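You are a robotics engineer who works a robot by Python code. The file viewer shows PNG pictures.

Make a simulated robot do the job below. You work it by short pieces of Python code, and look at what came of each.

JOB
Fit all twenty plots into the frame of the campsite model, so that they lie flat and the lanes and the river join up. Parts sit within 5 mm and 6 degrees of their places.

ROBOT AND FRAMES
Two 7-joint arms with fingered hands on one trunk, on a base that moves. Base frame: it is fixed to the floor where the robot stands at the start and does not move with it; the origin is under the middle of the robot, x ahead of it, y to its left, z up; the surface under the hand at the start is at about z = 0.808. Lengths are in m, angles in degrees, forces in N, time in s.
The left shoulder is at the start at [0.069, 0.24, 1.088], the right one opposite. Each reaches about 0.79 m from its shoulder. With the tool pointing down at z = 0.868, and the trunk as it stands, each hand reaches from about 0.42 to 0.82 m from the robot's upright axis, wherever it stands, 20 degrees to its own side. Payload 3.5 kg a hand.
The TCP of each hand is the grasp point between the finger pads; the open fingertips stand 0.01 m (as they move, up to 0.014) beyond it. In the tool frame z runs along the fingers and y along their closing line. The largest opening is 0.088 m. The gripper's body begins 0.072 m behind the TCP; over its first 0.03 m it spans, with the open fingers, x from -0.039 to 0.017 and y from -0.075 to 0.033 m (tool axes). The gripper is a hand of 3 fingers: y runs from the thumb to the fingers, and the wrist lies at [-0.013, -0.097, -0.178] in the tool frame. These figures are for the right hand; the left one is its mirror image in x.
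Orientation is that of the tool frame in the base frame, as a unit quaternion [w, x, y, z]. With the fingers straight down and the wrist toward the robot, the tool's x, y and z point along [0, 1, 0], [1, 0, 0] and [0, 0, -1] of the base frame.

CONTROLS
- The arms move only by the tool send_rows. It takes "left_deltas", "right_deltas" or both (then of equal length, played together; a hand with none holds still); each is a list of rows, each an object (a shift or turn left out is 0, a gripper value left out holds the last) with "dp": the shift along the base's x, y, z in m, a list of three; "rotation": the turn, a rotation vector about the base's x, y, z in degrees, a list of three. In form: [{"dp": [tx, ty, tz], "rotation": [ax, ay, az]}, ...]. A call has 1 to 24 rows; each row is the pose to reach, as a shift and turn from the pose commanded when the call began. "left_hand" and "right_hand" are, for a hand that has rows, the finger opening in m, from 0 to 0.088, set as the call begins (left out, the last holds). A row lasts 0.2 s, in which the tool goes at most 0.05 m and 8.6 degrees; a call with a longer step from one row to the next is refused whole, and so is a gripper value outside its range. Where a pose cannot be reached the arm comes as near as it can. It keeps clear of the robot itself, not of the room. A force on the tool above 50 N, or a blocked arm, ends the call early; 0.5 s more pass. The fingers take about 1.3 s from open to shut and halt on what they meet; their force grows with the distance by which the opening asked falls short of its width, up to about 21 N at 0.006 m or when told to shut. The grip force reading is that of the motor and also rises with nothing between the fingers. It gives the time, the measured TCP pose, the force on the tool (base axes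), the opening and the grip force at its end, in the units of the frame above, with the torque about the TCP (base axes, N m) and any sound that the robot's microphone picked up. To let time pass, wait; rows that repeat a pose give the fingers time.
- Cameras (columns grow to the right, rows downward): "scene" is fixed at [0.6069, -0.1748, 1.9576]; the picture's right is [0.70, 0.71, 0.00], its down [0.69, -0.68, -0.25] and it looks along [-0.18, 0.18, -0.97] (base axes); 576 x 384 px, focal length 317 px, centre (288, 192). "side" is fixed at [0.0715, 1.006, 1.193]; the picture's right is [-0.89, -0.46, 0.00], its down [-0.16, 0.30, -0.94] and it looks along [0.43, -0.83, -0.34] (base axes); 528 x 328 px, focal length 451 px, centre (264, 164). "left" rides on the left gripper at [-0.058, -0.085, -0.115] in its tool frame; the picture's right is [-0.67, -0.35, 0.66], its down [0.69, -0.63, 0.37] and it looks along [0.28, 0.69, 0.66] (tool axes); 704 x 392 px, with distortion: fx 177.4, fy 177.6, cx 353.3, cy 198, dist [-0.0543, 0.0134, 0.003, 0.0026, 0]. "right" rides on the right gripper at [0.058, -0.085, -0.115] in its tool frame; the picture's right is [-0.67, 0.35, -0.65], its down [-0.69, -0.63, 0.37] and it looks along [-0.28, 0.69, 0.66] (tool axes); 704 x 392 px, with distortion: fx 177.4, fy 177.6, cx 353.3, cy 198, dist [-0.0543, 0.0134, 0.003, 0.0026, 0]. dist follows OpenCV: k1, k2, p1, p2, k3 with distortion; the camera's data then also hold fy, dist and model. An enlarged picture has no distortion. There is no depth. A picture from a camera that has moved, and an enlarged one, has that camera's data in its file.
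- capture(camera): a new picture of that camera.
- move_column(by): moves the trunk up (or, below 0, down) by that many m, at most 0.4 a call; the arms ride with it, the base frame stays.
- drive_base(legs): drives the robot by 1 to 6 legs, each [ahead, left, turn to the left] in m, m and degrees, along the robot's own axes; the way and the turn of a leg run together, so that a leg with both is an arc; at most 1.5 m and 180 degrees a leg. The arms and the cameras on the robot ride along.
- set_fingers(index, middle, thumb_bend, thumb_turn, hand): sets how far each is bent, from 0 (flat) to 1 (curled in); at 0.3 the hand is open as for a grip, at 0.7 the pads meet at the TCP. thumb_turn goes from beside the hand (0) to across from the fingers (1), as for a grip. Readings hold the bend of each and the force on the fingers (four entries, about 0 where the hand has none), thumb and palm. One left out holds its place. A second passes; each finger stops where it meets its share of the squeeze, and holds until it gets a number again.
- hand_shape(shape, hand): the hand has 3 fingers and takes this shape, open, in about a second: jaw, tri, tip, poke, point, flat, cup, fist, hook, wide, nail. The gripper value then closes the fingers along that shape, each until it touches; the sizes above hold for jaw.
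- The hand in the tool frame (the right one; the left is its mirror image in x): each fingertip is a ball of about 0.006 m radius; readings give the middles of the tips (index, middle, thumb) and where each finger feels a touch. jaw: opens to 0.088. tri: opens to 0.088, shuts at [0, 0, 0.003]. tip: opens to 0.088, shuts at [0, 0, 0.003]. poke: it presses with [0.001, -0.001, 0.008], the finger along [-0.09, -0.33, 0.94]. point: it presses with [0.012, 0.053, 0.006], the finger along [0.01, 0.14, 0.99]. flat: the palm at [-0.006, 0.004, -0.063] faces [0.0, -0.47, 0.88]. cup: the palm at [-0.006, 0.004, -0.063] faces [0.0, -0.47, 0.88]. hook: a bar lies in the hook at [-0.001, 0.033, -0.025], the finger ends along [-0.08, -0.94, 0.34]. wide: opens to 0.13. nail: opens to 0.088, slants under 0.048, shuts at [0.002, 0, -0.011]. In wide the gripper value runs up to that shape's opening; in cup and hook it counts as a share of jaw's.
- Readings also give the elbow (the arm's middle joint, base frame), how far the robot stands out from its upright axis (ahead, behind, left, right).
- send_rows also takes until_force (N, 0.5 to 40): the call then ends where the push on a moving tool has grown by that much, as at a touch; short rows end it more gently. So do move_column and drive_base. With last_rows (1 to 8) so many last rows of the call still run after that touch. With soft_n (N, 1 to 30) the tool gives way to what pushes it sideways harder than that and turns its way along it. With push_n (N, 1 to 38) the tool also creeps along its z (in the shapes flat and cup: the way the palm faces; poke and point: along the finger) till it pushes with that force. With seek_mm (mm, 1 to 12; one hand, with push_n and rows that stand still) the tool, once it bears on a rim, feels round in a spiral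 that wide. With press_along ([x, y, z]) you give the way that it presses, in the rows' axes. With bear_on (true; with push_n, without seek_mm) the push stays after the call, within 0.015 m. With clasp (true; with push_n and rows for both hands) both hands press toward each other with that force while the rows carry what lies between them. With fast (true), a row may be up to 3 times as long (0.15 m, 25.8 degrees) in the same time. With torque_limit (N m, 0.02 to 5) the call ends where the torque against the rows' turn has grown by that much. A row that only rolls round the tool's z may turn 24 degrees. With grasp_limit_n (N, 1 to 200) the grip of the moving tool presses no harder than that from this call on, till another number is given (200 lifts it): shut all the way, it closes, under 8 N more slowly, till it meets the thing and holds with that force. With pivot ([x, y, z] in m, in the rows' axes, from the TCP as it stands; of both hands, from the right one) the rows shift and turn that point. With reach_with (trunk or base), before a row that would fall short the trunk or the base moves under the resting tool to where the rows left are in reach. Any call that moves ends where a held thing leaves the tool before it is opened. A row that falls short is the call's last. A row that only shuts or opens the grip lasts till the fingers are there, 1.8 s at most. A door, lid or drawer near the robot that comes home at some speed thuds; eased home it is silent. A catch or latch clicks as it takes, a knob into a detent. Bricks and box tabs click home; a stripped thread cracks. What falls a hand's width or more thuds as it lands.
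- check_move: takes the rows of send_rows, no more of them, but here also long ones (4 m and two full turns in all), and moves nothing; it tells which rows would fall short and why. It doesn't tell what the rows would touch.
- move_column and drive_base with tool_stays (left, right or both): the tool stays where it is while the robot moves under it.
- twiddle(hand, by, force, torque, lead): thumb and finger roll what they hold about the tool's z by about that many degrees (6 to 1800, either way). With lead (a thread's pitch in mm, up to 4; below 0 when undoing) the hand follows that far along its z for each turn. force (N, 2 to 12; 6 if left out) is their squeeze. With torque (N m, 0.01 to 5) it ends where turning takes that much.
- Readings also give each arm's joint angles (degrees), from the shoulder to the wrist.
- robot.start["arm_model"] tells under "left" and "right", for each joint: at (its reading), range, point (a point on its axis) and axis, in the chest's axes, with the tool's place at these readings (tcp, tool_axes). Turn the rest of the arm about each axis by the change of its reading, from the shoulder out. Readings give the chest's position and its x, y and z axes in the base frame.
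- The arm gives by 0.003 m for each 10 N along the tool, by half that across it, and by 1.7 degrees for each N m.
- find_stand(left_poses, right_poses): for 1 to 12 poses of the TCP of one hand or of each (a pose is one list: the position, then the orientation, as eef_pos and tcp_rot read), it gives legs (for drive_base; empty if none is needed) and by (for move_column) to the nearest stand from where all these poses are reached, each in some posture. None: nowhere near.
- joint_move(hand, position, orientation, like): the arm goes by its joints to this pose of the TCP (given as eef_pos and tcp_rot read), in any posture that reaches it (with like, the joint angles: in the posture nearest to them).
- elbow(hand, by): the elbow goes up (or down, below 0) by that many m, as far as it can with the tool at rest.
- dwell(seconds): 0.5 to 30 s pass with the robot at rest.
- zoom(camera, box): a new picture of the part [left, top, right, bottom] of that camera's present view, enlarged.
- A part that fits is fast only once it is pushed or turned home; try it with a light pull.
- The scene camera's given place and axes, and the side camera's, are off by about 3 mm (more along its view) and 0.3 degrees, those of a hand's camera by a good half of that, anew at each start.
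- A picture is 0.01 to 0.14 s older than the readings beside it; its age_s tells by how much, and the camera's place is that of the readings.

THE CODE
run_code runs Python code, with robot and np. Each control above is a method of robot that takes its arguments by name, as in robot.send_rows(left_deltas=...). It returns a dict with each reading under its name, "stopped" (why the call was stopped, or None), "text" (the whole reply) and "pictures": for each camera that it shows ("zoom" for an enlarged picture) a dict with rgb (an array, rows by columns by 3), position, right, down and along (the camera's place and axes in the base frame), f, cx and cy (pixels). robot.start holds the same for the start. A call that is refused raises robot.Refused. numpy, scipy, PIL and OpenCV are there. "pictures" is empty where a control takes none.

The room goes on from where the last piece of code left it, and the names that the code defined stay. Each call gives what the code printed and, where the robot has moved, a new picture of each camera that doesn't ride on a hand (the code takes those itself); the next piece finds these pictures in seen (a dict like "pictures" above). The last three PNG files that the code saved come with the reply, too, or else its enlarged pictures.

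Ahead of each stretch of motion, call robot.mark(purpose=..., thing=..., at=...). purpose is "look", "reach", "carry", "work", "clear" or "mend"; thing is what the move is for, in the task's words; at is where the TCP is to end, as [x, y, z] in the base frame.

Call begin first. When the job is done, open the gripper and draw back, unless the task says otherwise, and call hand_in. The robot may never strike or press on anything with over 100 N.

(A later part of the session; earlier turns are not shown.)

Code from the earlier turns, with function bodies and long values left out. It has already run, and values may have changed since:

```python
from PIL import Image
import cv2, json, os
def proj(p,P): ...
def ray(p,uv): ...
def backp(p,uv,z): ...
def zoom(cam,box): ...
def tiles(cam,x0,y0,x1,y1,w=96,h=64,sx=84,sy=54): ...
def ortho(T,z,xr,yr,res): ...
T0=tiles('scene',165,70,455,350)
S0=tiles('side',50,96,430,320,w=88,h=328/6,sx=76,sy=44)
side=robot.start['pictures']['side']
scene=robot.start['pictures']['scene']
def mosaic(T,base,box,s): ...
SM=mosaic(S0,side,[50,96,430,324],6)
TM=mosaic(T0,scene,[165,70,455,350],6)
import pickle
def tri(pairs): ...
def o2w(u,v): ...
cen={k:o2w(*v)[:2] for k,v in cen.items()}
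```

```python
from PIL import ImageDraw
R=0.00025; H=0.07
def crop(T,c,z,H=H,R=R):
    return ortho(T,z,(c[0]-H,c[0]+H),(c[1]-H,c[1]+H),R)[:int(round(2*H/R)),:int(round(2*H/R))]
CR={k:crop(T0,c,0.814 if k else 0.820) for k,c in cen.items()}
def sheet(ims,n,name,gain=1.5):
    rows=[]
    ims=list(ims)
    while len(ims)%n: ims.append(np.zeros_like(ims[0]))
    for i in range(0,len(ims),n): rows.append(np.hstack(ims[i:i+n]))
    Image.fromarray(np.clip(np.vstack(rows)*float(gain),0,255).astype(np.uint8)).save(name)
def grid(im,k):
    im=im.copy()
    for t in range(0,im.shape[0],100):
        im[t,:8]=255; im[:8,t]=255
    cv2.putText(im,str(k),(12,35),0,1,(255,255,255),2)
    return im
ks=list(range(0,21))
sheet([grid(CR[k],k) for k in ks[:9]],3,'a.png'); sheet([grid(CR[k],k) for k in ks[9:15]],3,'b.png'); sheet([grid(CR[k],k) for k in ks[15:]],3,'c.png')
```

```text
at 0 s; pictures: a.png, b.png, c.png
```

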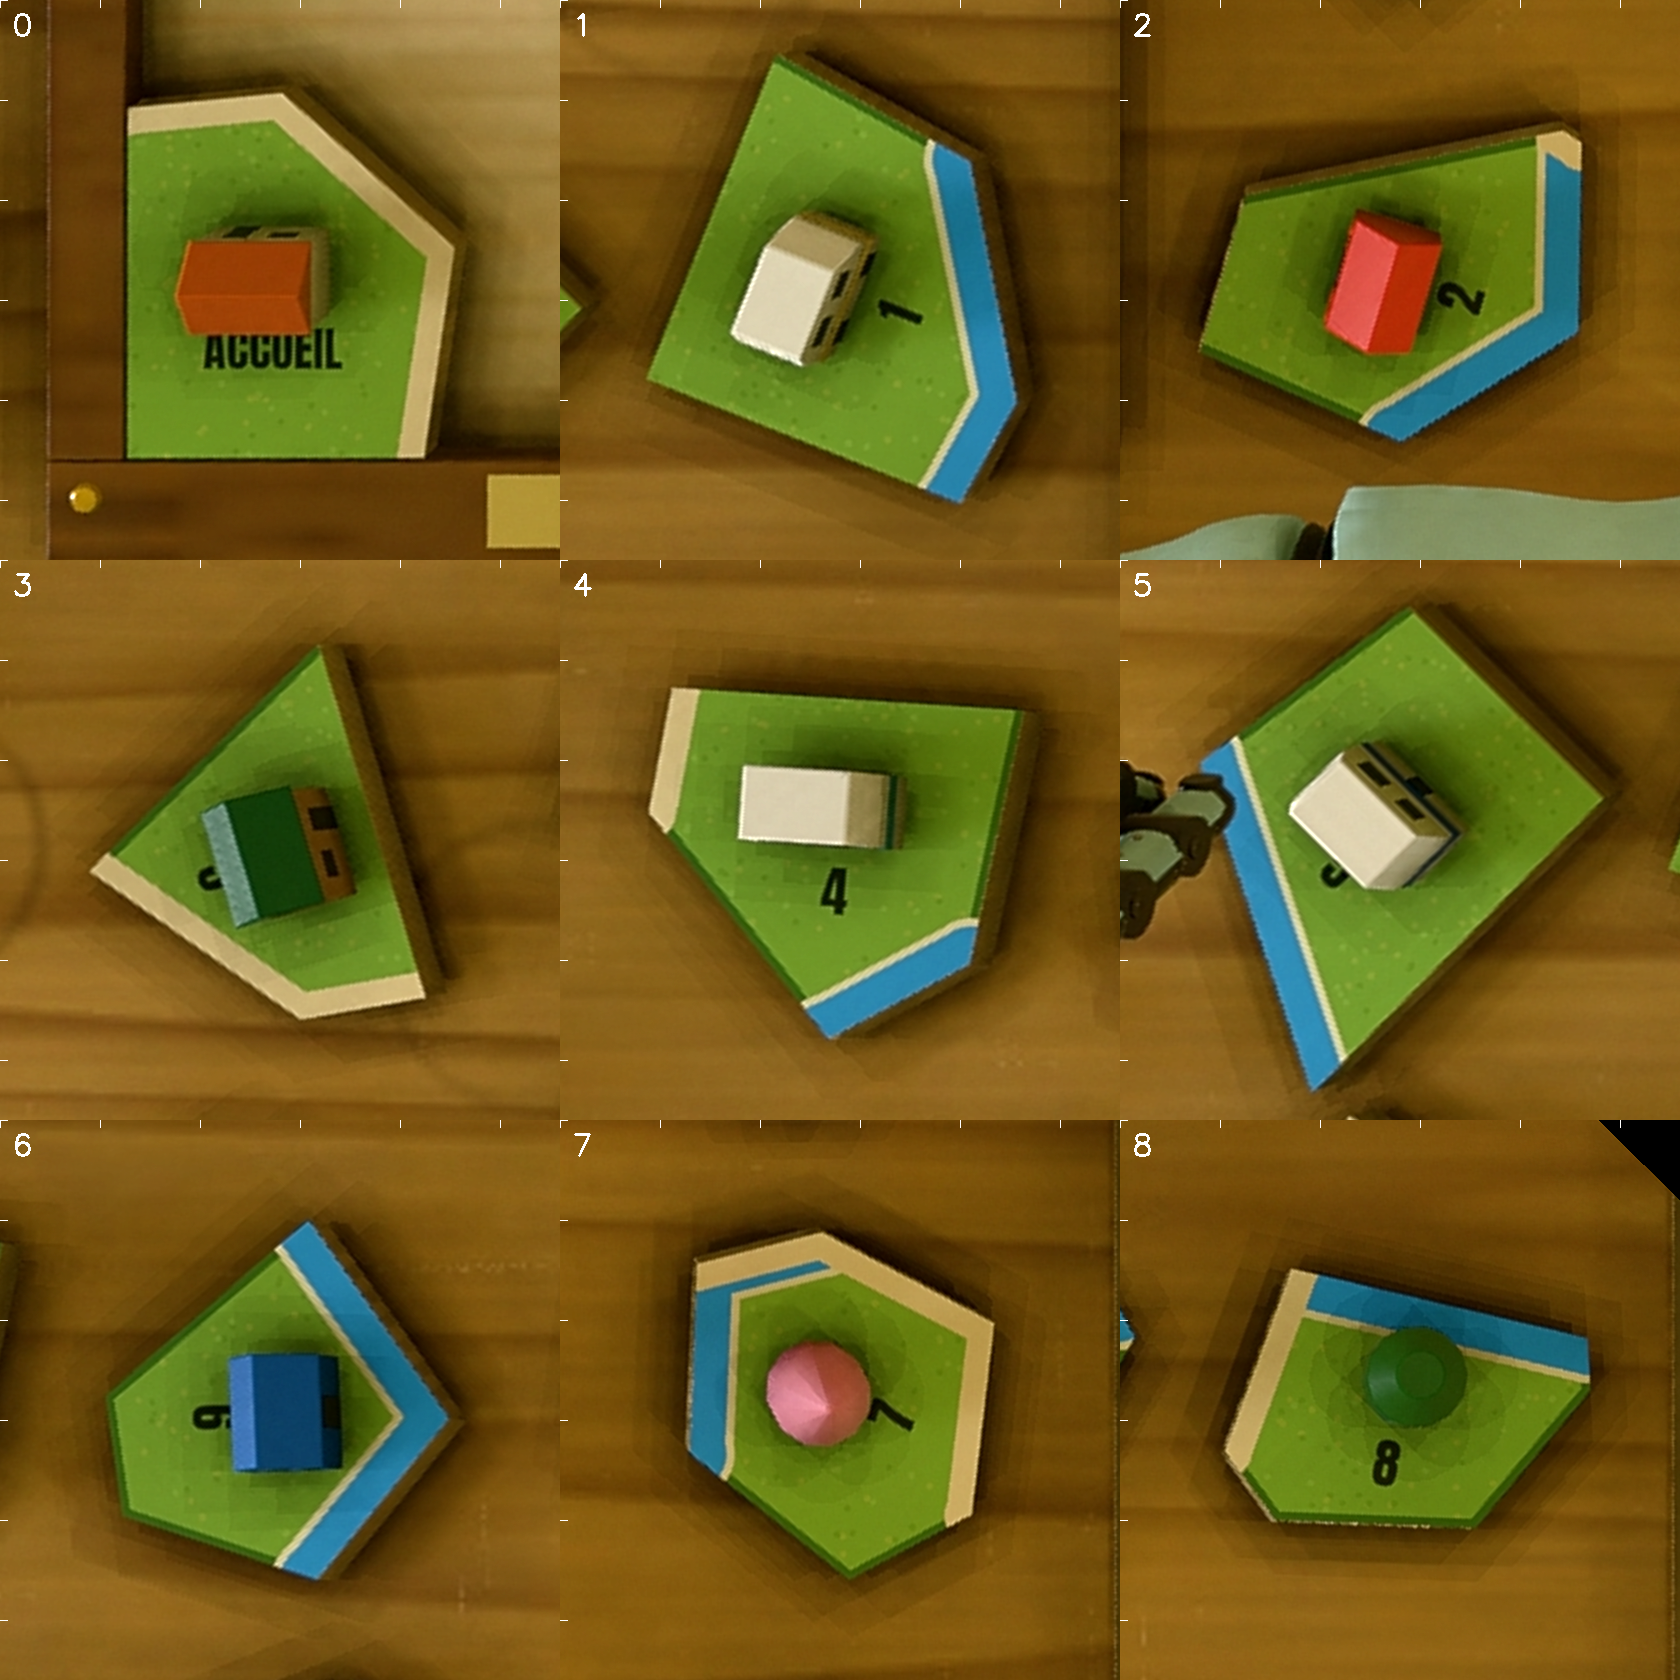

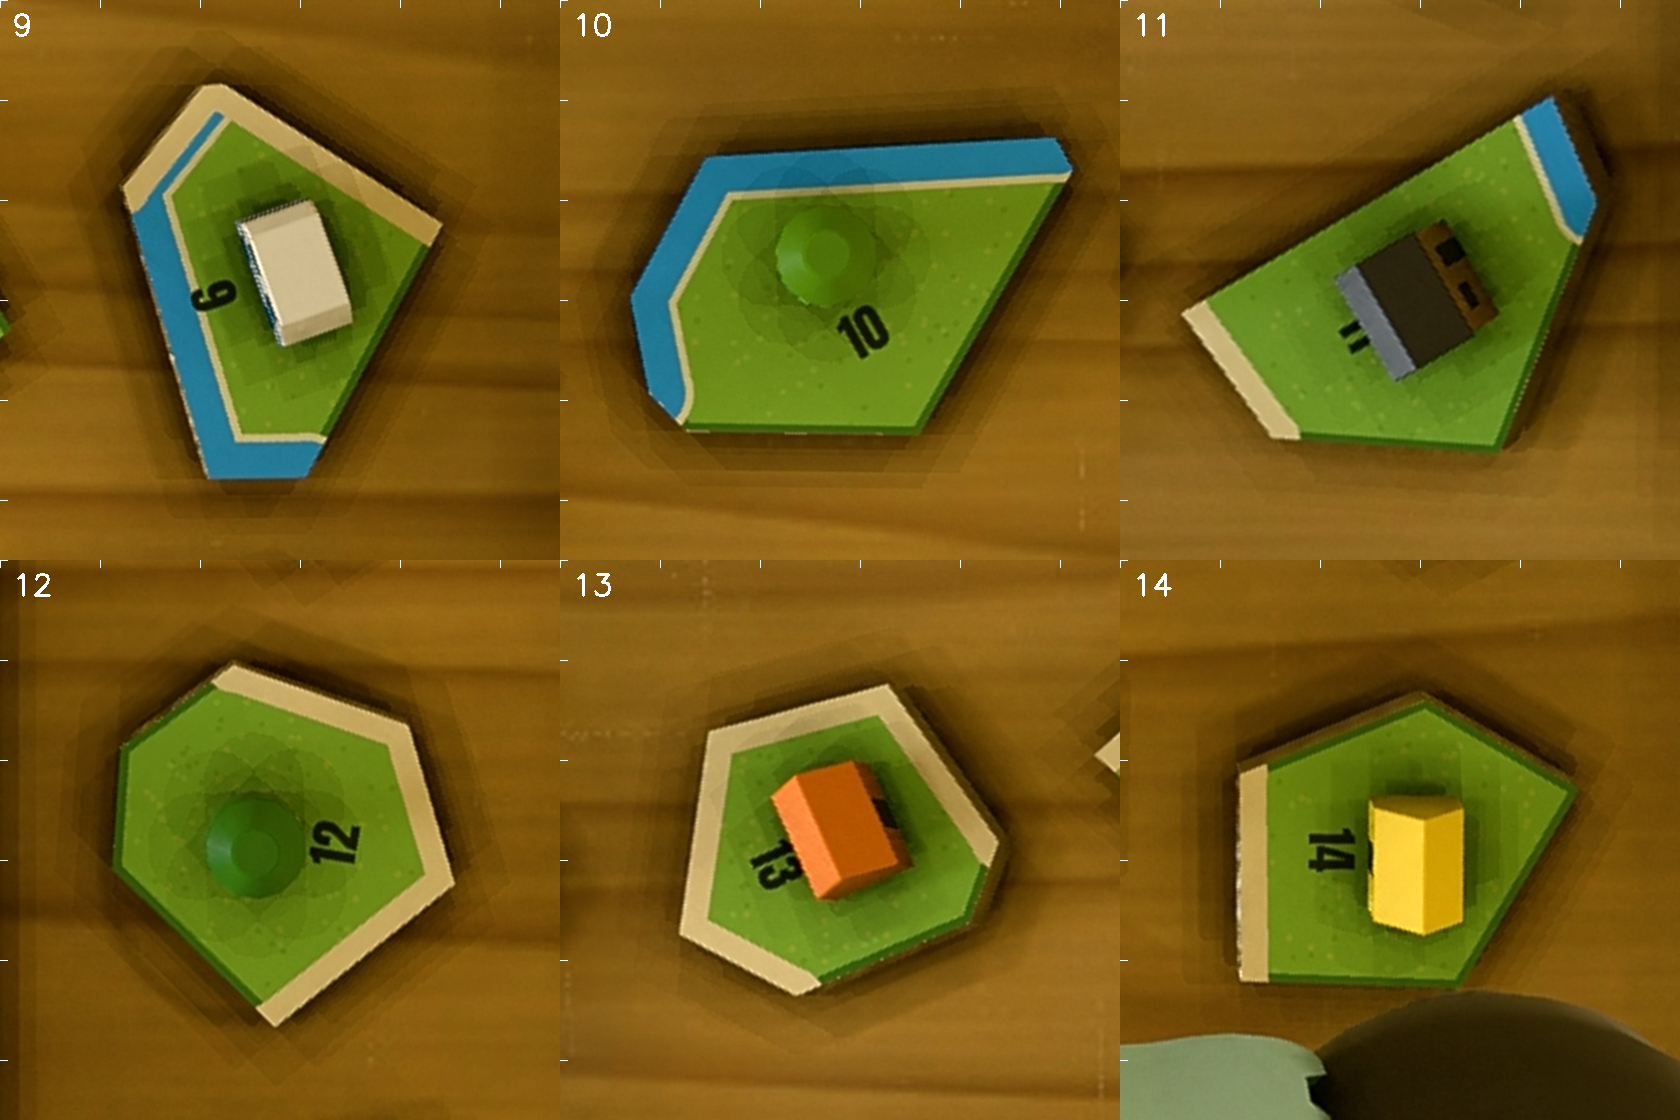

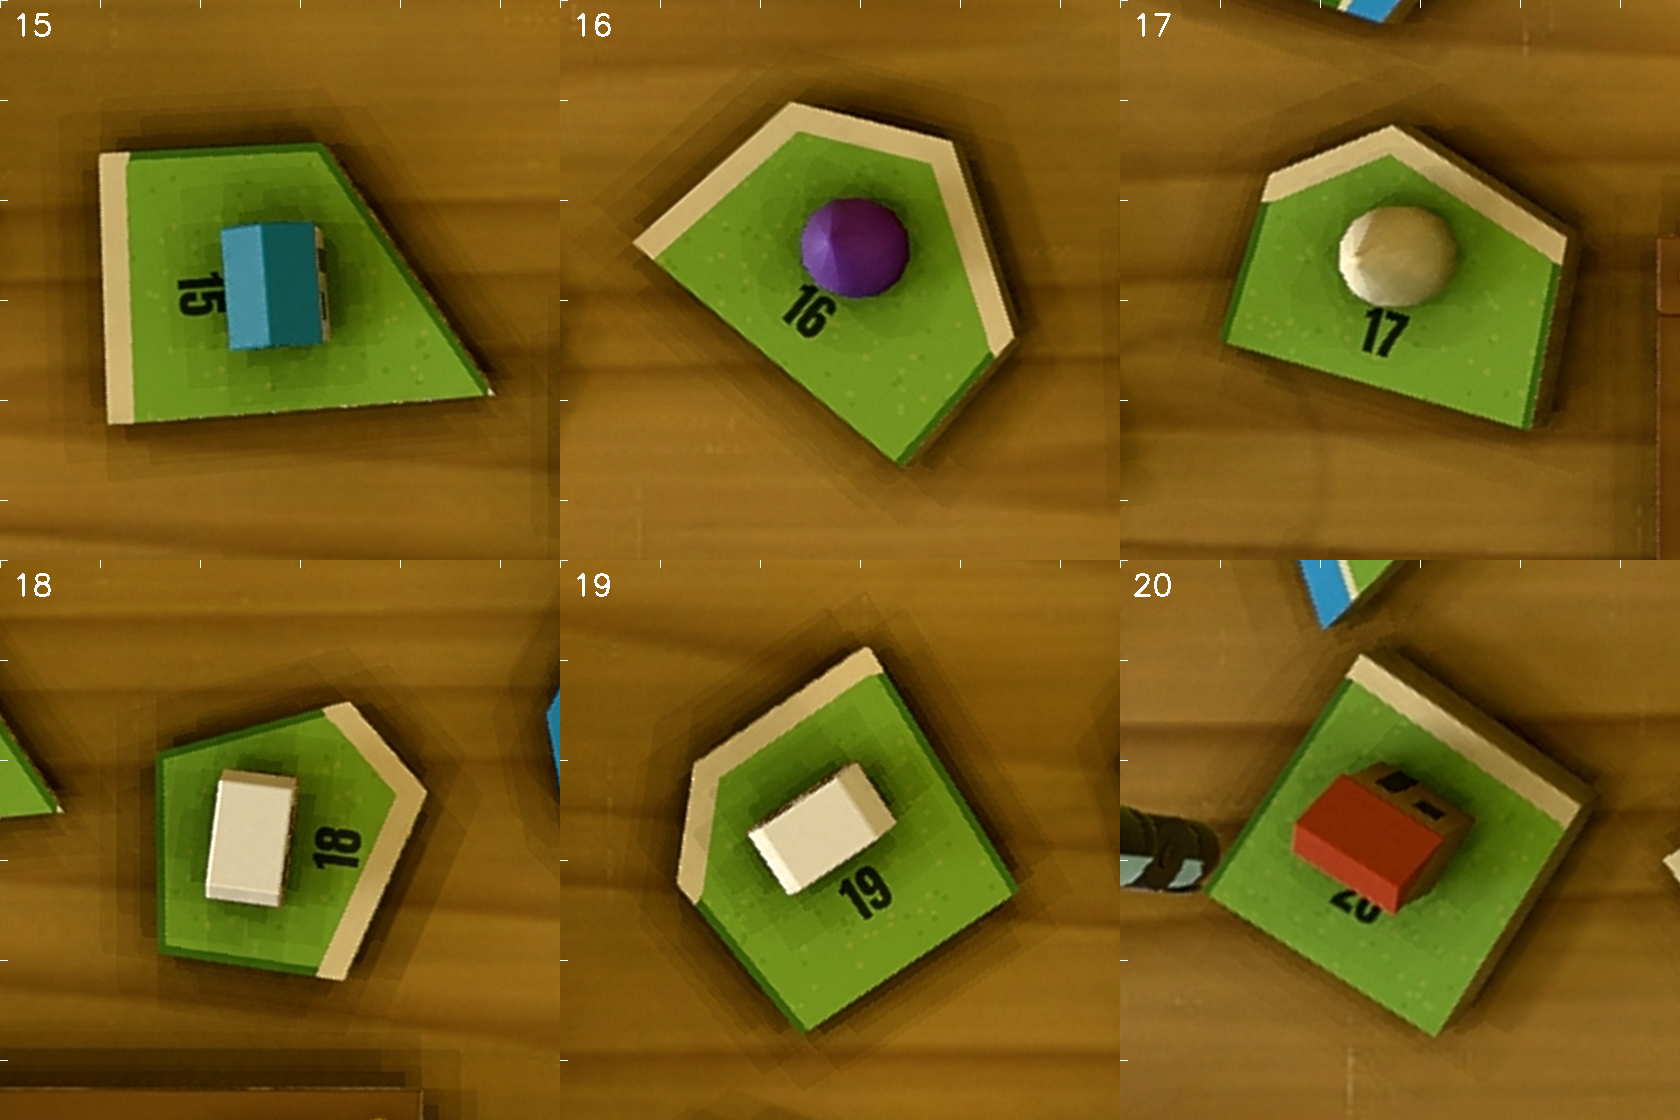

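```python
raw={
0:([(128,108),(286,93),(455,248),(425,458),(128,458)],'LLLFF'),
1:([(776,57),(970,163),(1016,401),(961,503),(647,378)],'HRRFF'),
2:([(1245,198),(1563,130),(1581,142),(1578,329),(1400,441),(1199,350)],'HLRRHF'),
3:([(321,647),(425,997),(301,1019),(90,871)],'FLLH'),
4:([(672,688),(1023,711),(972,962),(831,1039),(649,811)],'FHRHL'),
5:([(1411,608),(1603,799),(1314,1091),(1200,765)],'FFRH'),
6:([(308,1222),(448,1417),(318,1580),(124,1515),(107,1398)],'RRHHH'),
7:([(697,1262),(822,1233),(994,1323),(971,1517),(850,1579),(689,1449)],'LLLHHR'),
8:([(1292,1269),(1588,1338),(1590,1387),(1477,1528),(1275,1520),(1226,1452)],'RRHHHL'),
9:([(205,86),(224,84),(442,224),(307,478),(209,478),(123,187)],'LLHRRL'),
10:([(707,157),(1056,138),(1073,171),(919,435),(686,431),(650,393),(631,298)],'RRHHRRR'),
11:([(1183,314),(1552,97),(1596,203),(1499,452),(1273,437)],'FRHHL'),
12:([(233,664),(408,725),(454,883),(276,1026),(113,866),(121,749)],'LLLHHH'),
13:([(709,731),(888,684),(998,844),(968,922),(797,995),(680,933)],'LLHHLL'),
14:([(1240,773),(1424,699),(1579,791),(1461,987),(1240,980)],'HHHHL'),
15:([(99,154),(322,143),(490,394),(109,424)],'HHFL'),
16:([(633,243),(791,102),(951,141),(1014,338),(901,465)],'LLLHF'),
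17:([(1268,176),(1392,126),(1567,238),(1531,430),(1223,342)],'LLHFH'),
18:([(156,753),(349,702),(426,793),(343,980),(158,953)],'HLLHH'),
19:([(866,648),(1019,889),(807,1034),(678,884),(694,765)],'HFHLL'),
20:([(1360,655),(1581,805),(1436,1037),(1206,892)],'LFFH')}
from scipy.ndimage import map_coordinates, gaussian_filter1d
def feat(im):
    im=im.astype(float); r,g,b=im[...,0],im[...,1],im[...,2]
    return r,g,b
def refine_poly(im,V,types,w=5):
    im=im.astype(float); n=len(V); lines=[]; rms=[]
    for i in range(n):
        a,b=V[i],V[(i+1)%n]; L=np.linalg.norm(b-a); t=(b-a)/L; nn=np.array([t[1],-t[0]])
        m=min(6,L*0.2); s=np.arange(m,L-m,1.5); d=np.arange(-w-3,w+3.01,0.25)
        P=a+s[:,None,None]*t+d[None,:,None]*nn
        C=np.stack([map_coordinates(im[...,c],[P[...,1],P[...,0]],order=1) for c in range(3)],-1)
        cin=C[:,(d>-5)&(d<-3)].mean(1)
        offs=[]
        for j in range(len(s)):
            r,g,bb=cin[j]
            if bb>r*1.3: f=C[j,:,2]-C[j,:,0]
            elif g>r*1.1: f=C[j,:,1]-C[j,:,0]
            else: f=C[j,:,2]+C[j,:,1]*0.5
            gr=-gaussian_filter1d(f,4,order=1); gr[np.abs(d)>w]=-1e9
            offs.append(d[np.argmax(gr)])
        offs=np.array(offs); wt=np.ones(len(s)); co=np.array([0,np.median(offs)])
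        for it in range(8):
            e=offs-np.polyval(co,s); wt=1/(1+(e/0.7)**2); co=np.polyfit(s,offs,1,w=wt)
        if L<45: co=np.array([0,np.median(offs)])
        lines.append((a+co[1]*nn,t+co[0]*nn)); rms.append(np.median(np.abs(e)))
    out=[]
    for i in range(n):
        (p,u),(q,v)=lines[i-1],lines[i]
        s=np.linalg.solve(np.array([u,-v]).T,q-p)[0]; out.append(p+s*u)
    return np.array(out),rms
PW={};TY={};vis=[]
for k,(V,ty) in raw.items():
    V=np.array(V,float)%560
    V2,rms=refine_poly(CR[k],V,ty); V2,rms=refine_poly(CR[k],V2,ty,3)
    PW[k]=np.stack([cen[k][0]+H-V2[:,1]*R,cen[k][1]+H-V2[:,0]*R],-1); TY[k]=ty
    print(k,np.abs(V2-V).max().round(1),np.round(rms,1),[f"{t}{1000*np.linalg.norm(PW[k][(i+1)%len(V)]-PW[k][i]):.1f}" for i,t in enumerate(ty)])
def area(V): return 0.5*abs(np.sum(V[:,0]*np.roll(V[:,1],-1)-V[:,1]*np.roll(V[:,0],-1)))
def perim(V): return np.linalg.norm(V-np.roll(V,1,0),axis=1).sum()
print(sum(area(v) for v in PW.values()),sum(perim(v) for v in PW.values()))
o=ortho(T0,0.820,(0.22,0.58),(-0.14,0.32),0.00025)
Image.fromarray(np.clip(o*1.8,0,255).astype(np.uint8)).save('a.png')
```

```text
0 4.7 [0.  0.3 0.  0.5 0.5] ['L39.1', 'L57.9', 'L53.7', 'F74.5', 'F87.9']
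1 3.5 [0.4 0.3 0.3 0.3 0.3] ['H55.4', 'R61.4', 'R29.2', 'F84.5', 'F87.5']
2 3.0 [0.3 0.1 0.2 0.2 0.3 0.3] ['H81.2', 'L5.3', 'R47.5', 'R52.3', 'H55.1', 'F40.8']
3 3.5 [0.3 0.  0.3 0.2] ['F92.4', 'L31.7', 'L64.6', 'H80.6']
4 3.5 [0.5 0.5 0.2 0.3 0. ] ['F87.9', 'H65.2', 'R39.7', 'H72.5', 'L31.6']
5 3.1 [0.3 0.3 0.5 0.3] ['F68.6', 'F103.6', 'R87.4', 'H65.3']
6 3.0 [0.2 0.2 0.3 0.2 0.3] ['R60.9', 'R52.3', 'H51.3', 'H30.2', 'H67.2']
7 4.2 [0.  0.2 0.  0.2 0.3 0.2] ['L32.2', 'L48.7', 'L48.2', 'H34.7', 'H50.8', 'R47.5']
8 3.3 [0.2 0.1 0.2 0.3 0.3 0.3] ['R76.0', 'R13.3', 'H44.6', 'H50.0', 'H21.6', 'L48.6']
9 2.4 [0.  0.2 0.3 0.2 0.2 0.3] ['L5.1', 'L65.2', 'H72.2', 'R23.9', 'R76.2', 'L32.3']
10 2.1 [0.2 0.1 0.2 0.3 0.2 0.2 0. ] ['R87.7', 'R9.4', 'H76.5', 'H58.5', 'R13.2', 'R24.5', 'R40.0']
11 2.4 [0.3 0.3 0.3 0.3 0.5] ['F107.4', 'R29.2', 'H67.3', 'H56.9', 'L38.7']
12 2.3 [0.  0.2 0.3 0.2 0.3 0.2] ['L46.1', 'L41.4', 'L57.5', 'H56.8', 'H30.1', 'H35.3']
13 2.4 [0.2 0.3 0.2 0.3 0.2 0. ] ['L46.3', 'L48.3', 'H21.5', 'H47.1', 'L32.9', 'L51.2']
14 4.3 [0.2 0.2 0.3 0.3 0.3] ['H51.2', 'H44.4', 'H58.0', 'H55.8', 'L51.3']
15 3.0 [0.3 0.2 0.3 0. ] ['H55.5', 'H76.6', 'F96.8', 'L67.9']
16 2.2 [0.  0.2 0.  0.2 0.3] ['L53.3', 'L41.4', 'L51.2', 'H43.4', 'F87.6']
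17 4.6 [0.2 0.2 0.4 0.3 0.3] ['L33.2', 'L51.9', 'H49.1', 'F80.9', 'H43.5']
18 1.5 [0.2 0.3 0.2 0.2 0.2] ['H50.2', 'L30.1', 'L51.7', 'H46.9', 'H50.0']
19 6.3 [0.3 0.3 0.3 0.2 0.3] ['H72.5', 'F65.9', 'H49.3', 'L30.2', 'L52.8']
20 4.9 [0.3 0.3 0.4 0.3] ['L66.9', 'F68.5', 'F68.8', 'H71.6']
0.10510616886498675 5.849876202638449
at 0 s; pictures: a.png
```

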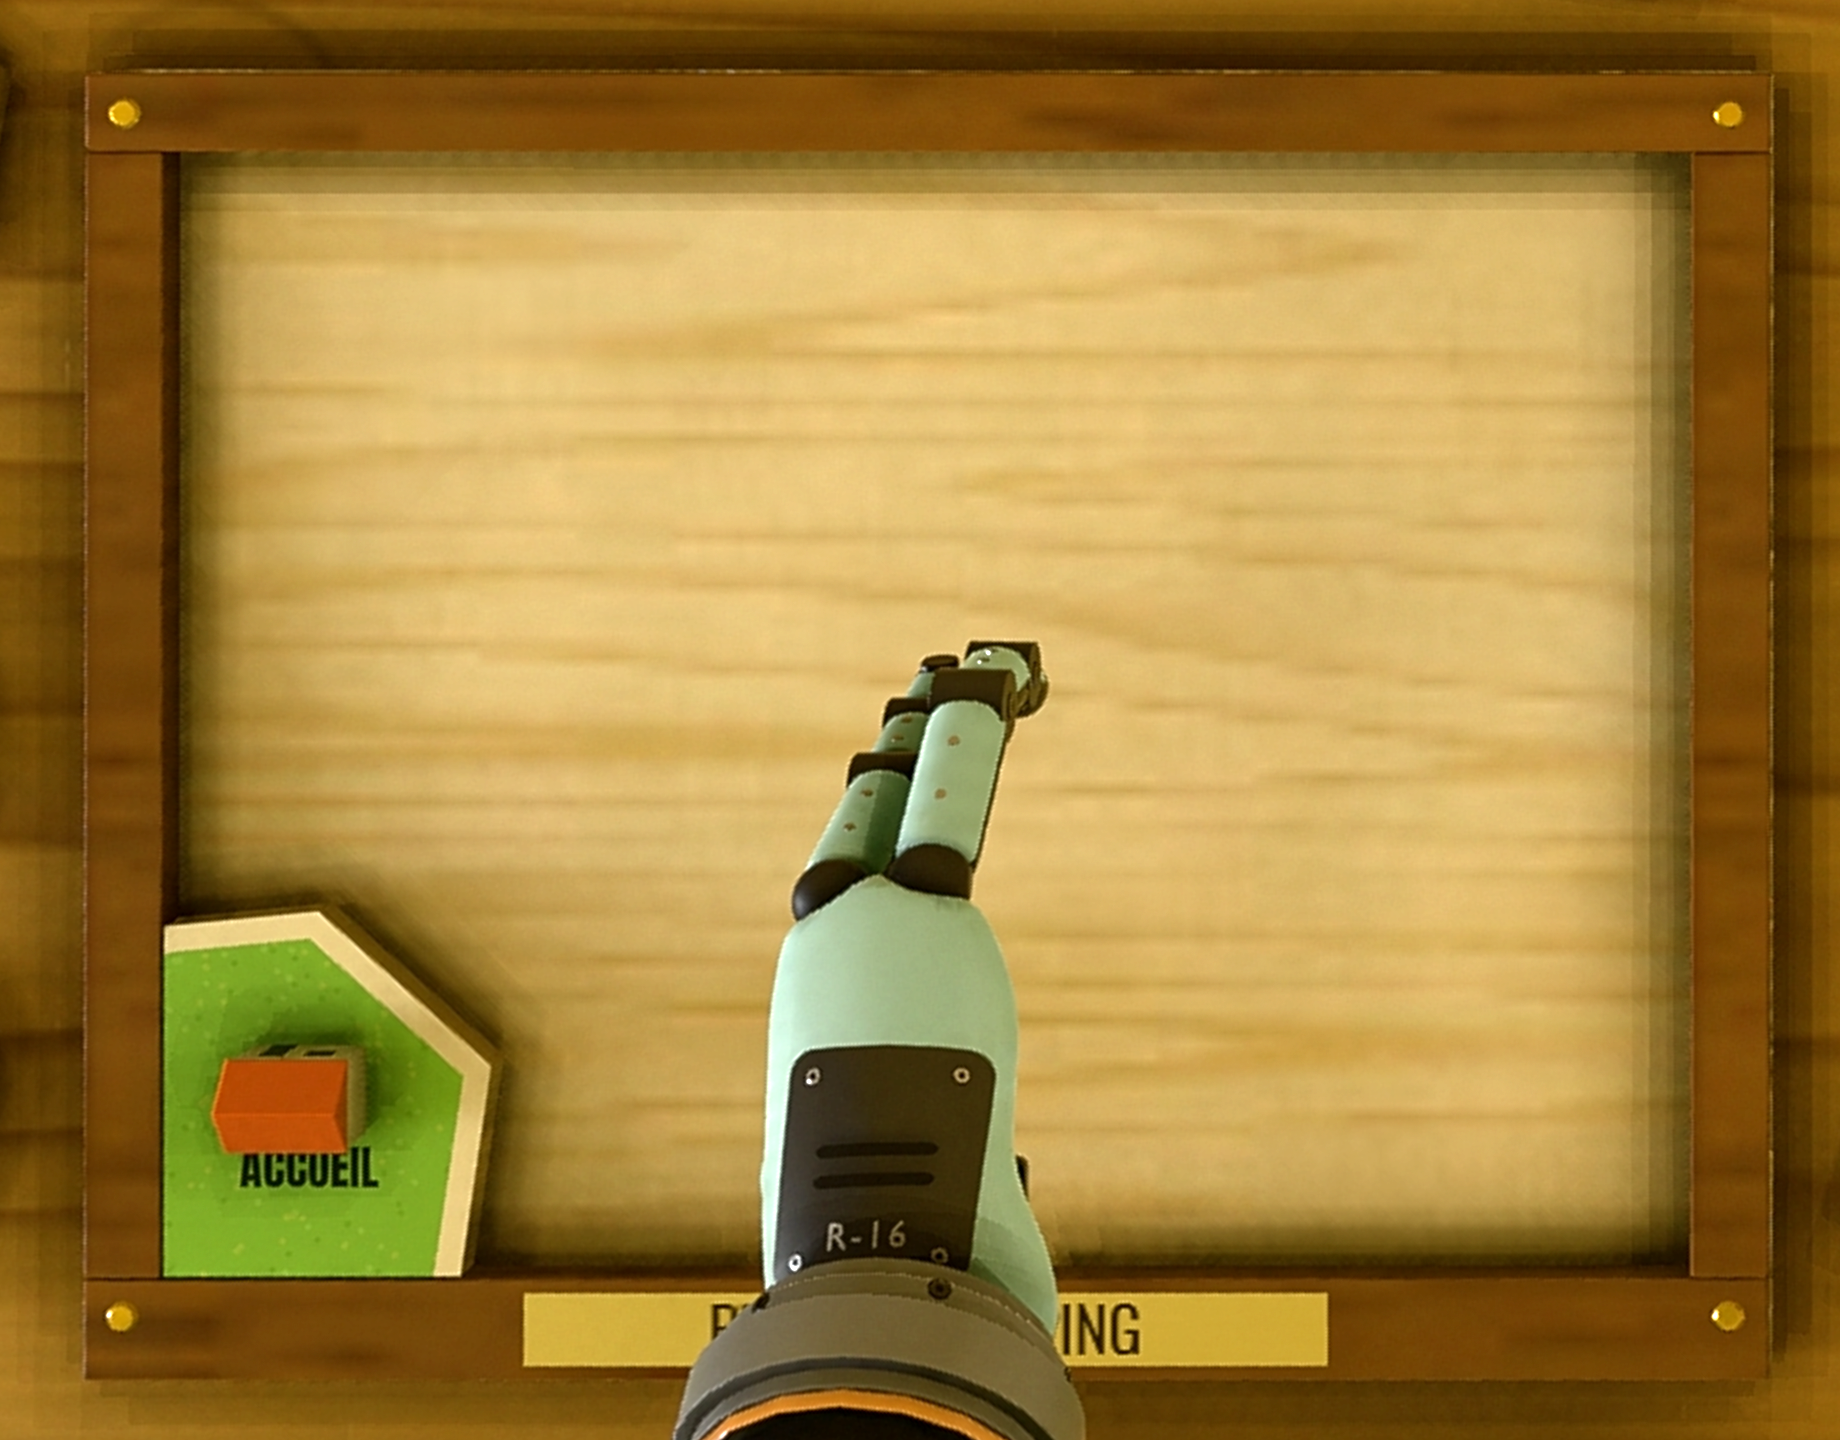

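```python
def rot(a): c,s=np.cos(a),np.sin(a); return np.array([[c,-s],[s,c]])
# up directions in image (du,dv)
upi={0:(0,-1),1:(-.93,-.37),2:(-.95,-.3),3:(.96,-.29),4:(.06,-1),5:(.71,-.71),6:(1,0),7:(-.88,-.47),8:(.1,-1),9:(.95,-.31),10:(-.56,-.83),11:(.86,-.51),12:(-1,-.15),13:(.91,-.42),14:(1,0),15:(1,-.07),16:(.64,-.77),17:(.28,-.96),18:(-1,-.12),19:(-.56,-.83),20:(.53,-.85)}
ang0={k:np.arctan2(-u,-v) for k,(u,v) in upi.items()}   # heading of 'up' in the base frame
def centroid(V):
    W=np.roll(V,-1,0); c=V[:,0]*W[:,1]-V[:,1]*W[:,0]
    return ((V+W)*c[:,None]).sum(0)/(3*c.sum())
C0={k:centroid(V) for k,V in PW.items()}
LOC={k:(PW[k]-C0[k])@rot(-ang0[k]).T for k in PW}
E=[]
for k,V in LOC.items():
    for i,t in enumerate(TY[k]):
        d=V[(i+1)%len(V)]-V[i]; E.append((k,i,t,np.linalg.norm(d)*1000,np.degrees(np.arctan2(d[1],d[0]))))
M=[]
for e in E:
    if e[2]=='F': print(e[:3],round(e[3],1),round(e[4],1)); continue
    c=[(abs(e[3]-f[3])+abs((e[4]-f[4])%360-180)/3,f) for f in E if f[0]!=e[0] and f[2]!='F' and (f[2]==e[2] or e[3]<15)]
    c.sort(key=lambda x:x[0])
    print(e[:3],round(e[3],1),round(e[4]),'->',[(f[:2],round(s,1)) for s,f in c[:2]])
    if e[0]<c[0][1][0]: M.append((e[0],e[1],c[0][1][0],c[0][1][1],c[0][0]))
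```

```text
(0, 0, 'L') 39.1 -84 -> [((11, 4), np.float64(0.5)), ((12, 1), np.float64(8.7))]
(0, 1, 'L') 57.9 -132 -> [((12, 2), np.float64(0.8)), ((13, 5), np.float64(9.6))]
(0, 2, 'L') 53.7 172 -> [((16, 0), np.float64(0.5)), ((8, 5), np.float64(7.1))]
(0, 3, 'F') 74.5 90.0
(0, 4, 'F') 87.9 -0.0
(1, 0, 'H') 55.4 173 -> [((2, 4), np.float64(0.6)), ((15, 0), np.float64(2.2))]
(1, 1, 'R') 61.4 123 -> [((6, 0), np.float64(1.3)), ((7, 5), np.float64(16.2))]
(1, 2, 'R') 29.2 82 -> [((11, 1), np.float64(0.1)), ((10, 6), np.float64(22.6))]
(1, 3, 'F') 84.5 0.0
(1, 4, 'F') 87.5 -90.1
(2, 0, 'H') 81.2 -151 -> [((3, 3), np.float64(1.0)), ((4, 3), np.float64(12.9))]
(2, 1, 'L') 5.3 164 -> [((9, 0), np.float64(1.6)), ((10, 4), np.float64(16.8))]
(2, 2, 'R') 47.5 107 -> [((7, 5), np.float64(3.1)), ((10, 6), np.float64(11.0))]
(2, 3, 'R') 52.3 49 -> [((6, 1), np.float64(0.6)), ((7, 5), np.float64(27.0))]
(2, 4, 'H') 55.1 -7 -> [((1, 0), np.float64(0.6)), ((14, 3), np.float64(2.3))]
(2, 5, 'F') 40.8 -88.7
(3, 0, 'F') 92.4 -89.9
(3, 1, 'L') 31.7 173 -> [((4, 4), np.float64(0.2)), ((19, 3), np.float64(13.3))]
(3, 2, 'L') 64.6 128 -> [((9, 1), np.float64(1.0)), ((20, 0), np.float64(16.0))]
(3, 3, 'H') 80.6 28 -> [((2, 0), np.float64(1.0)), ((9, 2), np.float64(13.6))]
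(4, 0, 'F') 87.9 -90.2
(4, 1, 'H') 65.2 171 -> [((5, 3), np.float64(0.2)), ((20, 3), np.float64(8.6))]
(4, 2, 'R') 39.7 121 -> [((10, 6), np.float64(1.6)), ((7, 5), np.float64(9.6))]
(4, 3, 'H') 72.5 42 -> [((9, 2), np.float64(1.0)), ((11, 2), np.float64(6.5))]
(4, 4, 'L') 31.6 -7 -> [((3, 1), np.float64(0.2)), ((18, 1), np.float64(13.3))]
(5, 0, 'F') 68.6 -89.8
(5, 1, 'F') 103.6 -179.7
(5, 2, 'R') 87.4 64 -> [((10, 0), np.float64(1.8)), ((8, 0), np.float64(17.7))]
(5, 3, 'H') 65.3 -8 -> [((4, 1), np.float64(0.2)), ((19, 0), np.float64(9.2))]
(6, 0, 'R') 60.9 -55 -> [((1, 1), np.float64(1.3)), ((2, 2), np.float64(19.6))]
(6, 1, 'R') 52.3 -129 -> [((2, 3), np.float64(0.6)), ((2, 2), np.float64(23.5))]
(6, 2, 'H') 51.3 162 -> [((7, 4), np.float64(3.2)), ((2, 4), np.float64(7.8))]
(6, 3, 'H') 30.2 98 -> [((12, 4), np.float64(1.2)), ((18, 4), np.float64(19.9))]
(6, 4, 'H') 67.2 41 -> [((11, 2), np.float64(1.0)), ((9, 2), np.float64(5.8))]
(7, 0, 'L') 32.2 -138 -> [((9, 5), np.float64(3.0)), ((4, 4), np.float64(17.2))]
(7, 1, 'L') 48.7 -180 -> [((8, 5), np.float64(5.0)), ((13, 0), np.float64(5.8))]
(7, 2, 'L') 48.2 111 -> [((13, 1), np.float64(3.8)), ((16, 1), np.float64(8.3))]
(7, 3, 'H') 34.7 56 -> [((12, 5), np.float64(4.3)), ((13, 2), np.float64(17.1))]
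(7, 4, 'H') 50.8 -10 -> [((6, 2), np.float64(3.2)), ((1, 0), np.float64(5.7))]
(7, 5, 'R') 47.5 -64 -> [((2, 2), np.float64(3.1)), ((4, 2), np.float64(9.6))]
(8, 0, 'R') 76.0 -98 -> [((9, 4), np.float64(2.3)), ((5, 2), np.float64(17.7))]
(8, 1, 'R') 13.3 -171 -> [((10, 4), np.float64(0.7)), ((9, 0), np.float64(15.3))]
(8, 2, 'H') 44.6 146 -> [((14, 1), np.float64(1.6)), ((17, 4), np.float64(12.4))]
(8, 3, 'H') 50.0 93 -> [((18, 4), np.float64(1.4)), ((14, 2), np.float64(19.5))]
(8, 4, 'H') 21.6 42 -> [((13, 2), np.float64(0.9)), ((12, 5), np.float64(14.5))]
(8, 5, 'L') 48.6 -14 -> [((12, 0), np.float64(3.9)), ((7, 1), np.float64(5.0))]
(9, 0, 'L') 5.1 -12 -> [((2, 1), np.float64(1.6)), ((10, 1), np.float64(6.1))]
(9, 1, 'L') 65.2 -51 -> [((3, 2), np.float64(1.0)), ((15, 3), np.float64(16.5))]
(9, 2, 'H') 72.2 -136 -> [((4, 3), np.float64(1.0)), ((6, 4), np.float64(5.8))]
(9, 3, 'R') 23.9 163 -> [((10, 5), np.float64(2.4)), ((10, 4), np.float64(20.1))]
(9, 4, 'R') 76.2 89 -> [((8, 0), np.float64(2.3)), ((10, 0), np.float64(21.2))]
(9, 5, 'L') 32.3 34 -> [((7, 0), np.float64(3.0)), ((3, 1), np.float64(14.0))]
(10, 0, 'R') 87.7 -121 -> [((5, 2), np.float64(1.8)), ((9, 4), np.float64(21.2))]
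(10, 1, 'R') 9.4 173 -> [((9, 0), np.float64(6.1)), ((4, 4), np.float64(22.4))]
(10, 2, 'H') 76.5 116 -> [((15, 1), np.float64(1.6)), ((20, 3), np.float64(25.6))]
(10, 3, 'H') 58.5 55 -> [((14, 2), np.float64(1.8)), ((11, 2), np.float64(14.4))]
(10, 4, 'R') 13.2 11 -> [((8, 1), np.float64(0.7)), ((2, 1), np.float64(16.8))]
(10, 5, 'R') 24.5 -23 -> [((9, 3), np.float64(2.4)), ((8, 1), np.float64(21.8))]
(10, 6, 'R') 40.0 -62 -> [((4, 2), np.float64(1.6)), ((2, 2), np.float64(11.0))]
(11, 0, 'F') 107.4 -0.3
(11, 1, 'R') 29.2 -98 -> [((1, 2), np.float64(0.1)), ((4, 2), np.float64(23.6))]
(11, 2, 'H') 67.3 -142 -> [((6, 4), np.float64(1.0)), ((4, 3), np.float64(6.5))]
(11, 3, 'H') 56.9 145 -> [((12, 3), np.float64(0.5)), ((2, 4), np.float64(11.2))]
(11, 4, 'L') 38.7 95 -> [((0, 0), np.float64(0.5)), ((16, 1), np.float64(9.5))]
(12, 0, 'L') 46.1 170 -> [((13, 0), np.float64(0.3)), ((8, 5), np.float64(3.9))]
(12, 1, 'L') 41.4 115 -> [((16, 1), np.float64(0.4)), ((0, 0), np.float64(8.7))]
(12, 2, 'L') 57.5 47 -> [((0, 1), np.float64(0.8)), ((16, 2), np.float64(9.8))]
(12, 3, 'H') 56.8 -36 -> [((11, 3), np.float64(0.5)), ((1, 0), np.float64(10.9))]
(12, 4, 'H') 30.1 -85 -> [((6, 3), np.float64(1.2)), ((7, 3), np.float64(17.4))]
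(12, 5, 'H') 35.3 -135 -> [((7, 3), np.float64(4.3)), ((8, 4), np.float64(14.5))]
(13, 0, 'L') 46.3 -10 -> [((12, 0), np.float64(0.3)), ((7, 1), np.float64(5.8))]
(13, 1, 'L') 48.3 -80 -> [((7, 2), np.float64(3.8)), ((14, 4), np.float64(6.4))]
(13, 2, 'H') 21.5 -135 -> [((8, 4), np.float64(0.9)), ((7, 3), np.float64(17.1))]
(13, 3, 'H') 47.1 178 -> [((18, 3), np.float64(0.2)), ((17, 4), np.float64(4.0))]
(13, 4, 'L') 32.9 127 -> [((17, 0), np.float64(0.5)), ((19, 3), np.float64(6.2))]
(13, 5, 'L') 51.2 57 -> [((16, 2), np.float64(0.2)), ((17, 1), np.float64(6.2))]
(14, 0, 'H') 51.2 22 -> [((18, 0), np.float64(1.1)), ((17, 2), np.float64(7.5))]
(14, 1, 'H') 44.4 -30 -> [((8, 2), np.float64(1.6)), ((16, 3), np.float64(10.7))]
(14, 2, 'H') 58.0 -121 -> [((10, 3), np.float64(1.8)), ((6, 4), np.float64(15.2))]
(14, 3, 'H') 55.8 178 -> [((15, 0), np.float64(0.5)), ((2, 4), np.float64(2.3))]
(14, 4, 'L') 51.3 90 -> [((19, 4), np.float64(1.6)), ((17, 1), np.float64(6.2))]
(15, 0, 'H') 55.5 -1 -> [((14, 3), np.float64(0.5)), ((1, 0), np.float64(2.2))]
(15, 1, 'H') 76.6 -60 -> [((10, 2), np.float64(1.6)), ((19, 0), np.float64(23.2))]
(15, 2, 'F') 96.8 -179.6
(15, 3, 'L') 67.9 88 -> [((20, 0), np.float64(1.1)), ((19, 4), np.float64(16.0))]
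(16, 0, 'L') 53.3 -9 -> [((0, 2), np.float64(0.5)), ((7, 1), np.float64(7.6))]
(16, 1, 'L') 41.4 -64 -> [((12, 1), np.float64(0.4)), ((7, 2), np.float64(8.3))]
(16, 2, 'L') 51.2 -123 -> [((13, 5), np.float64(0.2)), ((18, 2), np.float64(5.6))]
(16, 3, 'H') 43.4 179 -> [((17, 4), np.float64(0.2)), ((18, 3), np.float64(3.7))]
(16, 4, 'F') 87.6 89.9
(17, 0, 'L') 33.2 -52 -> [((13, 4), np.float64(0.5)), ((18, 1), np.float64(6.2))]
(17, 1, 'L') 51.9 -107 -> [((18, 2), np.float64(0.4)), ((13, 5), np.float64(6.2))]
(17, 2, 'H') 49.1 -175 -> [((19, 2), np.float64(0.2)), ((18, 3), np.float64(4.6))]
(17, 3, 'F') 80.9 90.1
(17, 4, 'H') 43.5 -1 -> [((16, 3), np.float64(0.2)), ((13, 3), np.float64(4.0))]
(18, 0, 'H') 50.2 -158 -> [((14, 0), np.float64(1.1)), ((19, 2), np.float64(6.5))]
(18, 1, 'L') 30.1 138 -> [((19, 3), np.float64(0.2)), ((17, 0), np.float64(6.2))]
(18, 2, 'L') 51.7 73 -> [((17, 1), np.float64(0.4)), ((16, 2), np.float64(5.6))]
(18, 3, 'H') 46.9 -2 -> [((13, 3), np.float64(0.2)), ((16, 3), np.float64(3.7))]
(18, 4, 'H') 50.0 -82 -> [((8, 3), np.float64(1.4)), ((6, 3), np.float64(19.9))]
(19, 0, 'H') 72.5 178 -> [((20, 3), np.float64(1.0)), ((5, 3), np.float64(9.2))]
(19, 1, 'F') 65.9 89.6
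(19, 2, 'H') 49.3 5 -> [((17, 2), np.float64(0.2)), ((13, 3), np.float64(4.6))]
(19, 3, 'L') 30.2 -42 -> [((18, 1), np.float64(0.2)), ((13, 4), np.float64(6.2))]
(19, 4, 'L') 52.8 -89 -> [((14, 4), np.float64(1.6)), ((18, 2), np.float64(7.1))]
(20, 0, 'L') 66.9 -93 -> [((15, 3), np.float64(1.1)), ((3, 2), np.float64(16.0))]
(20, 1, 'F') 68.5 179.7
(20, 2, 'F') 68.8 89.9
(20, 3, 'H') 71.6 -2 -> [((19, 0), np.float64(1.0)), ((4, 1), np.float64(8.6))]
at 0 s; pictures: none, as the robot has not moved
```

```python
from scipy.optimize import least_squares
M2=[m[:4] for m in M if m[4]<4.5 and not (m[0]==8 and m[1]==5)]+[(7,1,8,5)]
print(len(M2),M2)
FC=np.array([[0.58-v*.00025,0.32-u*.00025] for u,v in [(161,152),(1692,151),(1690,1277),(160,1279)]])
Fc=FC.mean(0); print(Fc)
def fside(k,i):
    d=LOC[k][(i+1)%len(LOC[k])]-LOC[k][i]; a=np.degrees(np.arctan2(d[1],d[0]))
    return int(round(a/90))%4  # 0: left side, 1: near, 2: right, 3: far
FN={0:np.array([0,1.]),1:np.array([-1.,0]),2:np.array([0,-1.]),3:np.array([1.,0])}
def solve_layout(LOC,x0=None):
    def res(x):
        P={k:LOC[k]@rot(x[3*k+2]).T+x[3*k:3*k+2] for k in LOC}; g,hx,hy=x[63:66]; r=[]
        for a,i,b,j in M2:
            A0,A1=P[a][i],P[a][(i+1)%len(P[a])]; B0,B1=P[b][j],P[b][(j+1)%len(P[b])]
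            t=(A1-A0)+(B0-B1); L=np.linalg.norm(t)/2; t/=2*L; n=np.array([-t[1],t[0]])
            w=min(1,L/0.03)
            r+=[w*((B1-A0)@n-g),w*((B0-A1)@n-g),0.15*((B1+B0-A0-A1)@t)/2]
        for k in LOC:
            for i,ty in enumerate(TY[k]):
                if ty=='F':
                    s=fside(k,i); h=hy if s%2==0 else hx
                    r+=[P[k][i]@FN[s]-h,P[k][(i+1)%len(P[k])]@FN[s]-h]
        return np.array(r)*1000
    s=least_squares(res,np.zeros(66) if x0 is None else x0)
    return s
s=solve_layout(LOC); X=s.x
print('gap,hx,hy',X[63:]*1000,'rms',np.sqrt(np.mean(s.fun**2)),np.abs(s.fun).max())
LOC={k:LOC[k]@rot(X[3*k+2]).T for k in LOC}; ang0={k:ang0[k]-X[3*k+2] for k in LOC}
TG={k:X[3*k:3*k+2].copy() for k in LOC}
canvas=np.full((1300,1700,3),40,np.uint8)
for k in LOC:
    us,vs=np.meshgrid(np.arange(1700),np.arange(1300)); Pm=np.stack([(650-vs)*R,(850-us)*R],-1)
    Pw=(Pm-TG[k])@rot(ang0[k]).T+C0[k]
    mu=((cen[k][1]+H-Pw[...,1])/R).astype(np.float32); mv=((cen[k][0]+H-Pw[...,0])/R).astype(np.float32)
    im=cv2.remap(CR[k],mu,mv,cv2.INTER_LINEAR); V=LOC[k]+TG[k]
    mask=np.zeros((1300,1700),np.uint8); cv2.fillPoly(mask,[np.round(np.stack([850-V[:,1]/R,650-V[:,0]/R],-1)).astype(np.int32)],1)
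    canvas[mask>0]=im[mask>0]
    print(k,'from',C0[k].round(4),'up',round(np.degrees(ang0[k]),1),'to',(TG[k]+Fc).round(4))
Image.fromarray(np.clip(canvas*1.5,0,255).astype(np.uint8)).save('a.png')
```

```text
46 [(0, 0, 11, 4), (0, 1, 12, 2), (0, 2, 16, 0), (1, 0, 2, 4), (1, 1, 6, 0), (1, 2, 11, 1), (2, 0, 3, 3), (2, 1, 9, 0), (2, 2, 7, 5), (2, 3, 6, 1), (3, 1, 4, 4), (3, 2, 9, 1), (4, 1, 5, 3), (4, 2, 10, 6), (4, 3, 9, 2), (5, 2, 10, 0), (6, 2, 7, 4), (6, 3, 12, 4), (6, 4, 11, 2), (7, 0, 9, 5), (7, 2, 13, 1), (7, 3, 12, 5), (8, 0, 9, 4), (8, 1, 10, 4), (8, 2, 14, 1), (8, 3, 18, 4), (8, 4, 13, 2), (9, 3, 10, 5), (10, 2, 15, 1), (10, 3, 14, 2), (11, 3, 12, 3), (12, 0, 13, 0), (12, 1, 16, 1), (13, 3, 18, 3), (13, 4, 17, 0), (13, 5, 16, 2), (14, 0, 18, 0), (14, 3, 15, 0), (14, 4, 19, 4), (15, 3, 20, 0), (16, 3, 17, 4), (17, 1, 18, 2), (17, 2, 19, 2), (18, 1, 19, 3), (19, 0, 20, 3), (7, 1, 8, 5)]
[0.4013125 0.0885625]
gap,hx,hy [  1.16840905 140.90659464 191.20318458] rms 0.09679267875342555 0.3145244969060912
0 from [0.3025 0.2428] up -0.0 to [0.3022 0.2431]
1 from [0.413 0.378] up 68.4 to [0.5037 0.2411]
2 from [ 0.2813 -0.1973] up 73.6 to [0.4975 0.1592]
3 from [0.5286 0.4834] up -73.1 to [0.5166 0.1   ]
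4 from [0.6683 0.4952] up -3.7 to [0.5084 0.011 ]
5 from [0.4017 0.4994] up -44.7 to [ 0.4984 -0.0685]
6 from [0.6557 0.3814] up -87.6 to [0.4423 0.2012]
7 from [ 0.398  -0.3298] up 72.2 to [0.4201 0.134 ]
8 from [ 0.6701 -0.3305] up -10.3 to [0.4069 0.0626]
9 from [ 0.5216 -0.3224] up -70.4 to [0.4639 0.0614]
10 from [ 0.6594 -0.2052] up 29.8 to [ 0.4335 -0.0367]
11 from [0.2815 0.3741] up -59.6 to [0.4009 0.2529]
12 from [ 0.4016 -0.1973] up 80.2 to [0.3602 0.1921]
13 from [0.6662 0.2632] up -66.0 to [0.3488 0.1211]
14 from [ 0.2744 -0.3192] up -90.5 to [ 0.3708 -0.0012]
15 from [0.657  0.0259] up -85.6 to [ 0.3705 -0.0721]
16 from [0.6817 0.1437] up -40.0 to [0.2902 0.1594]
17 from [0.5509 0.3655] up -16.2 to [0.2881 0.0762]
18 from [ 0.6236 -0.0872] up 82.7 to [0.3456 0.0558]
19 from [ 0.5199 -0.2119] up 33.7 to [ 0.2956 -0.    ]
20 from [0.2813 0.4996] up -32.1 to [ 0.2953 -0.0685]
at 0 s; pictures: a.png
```

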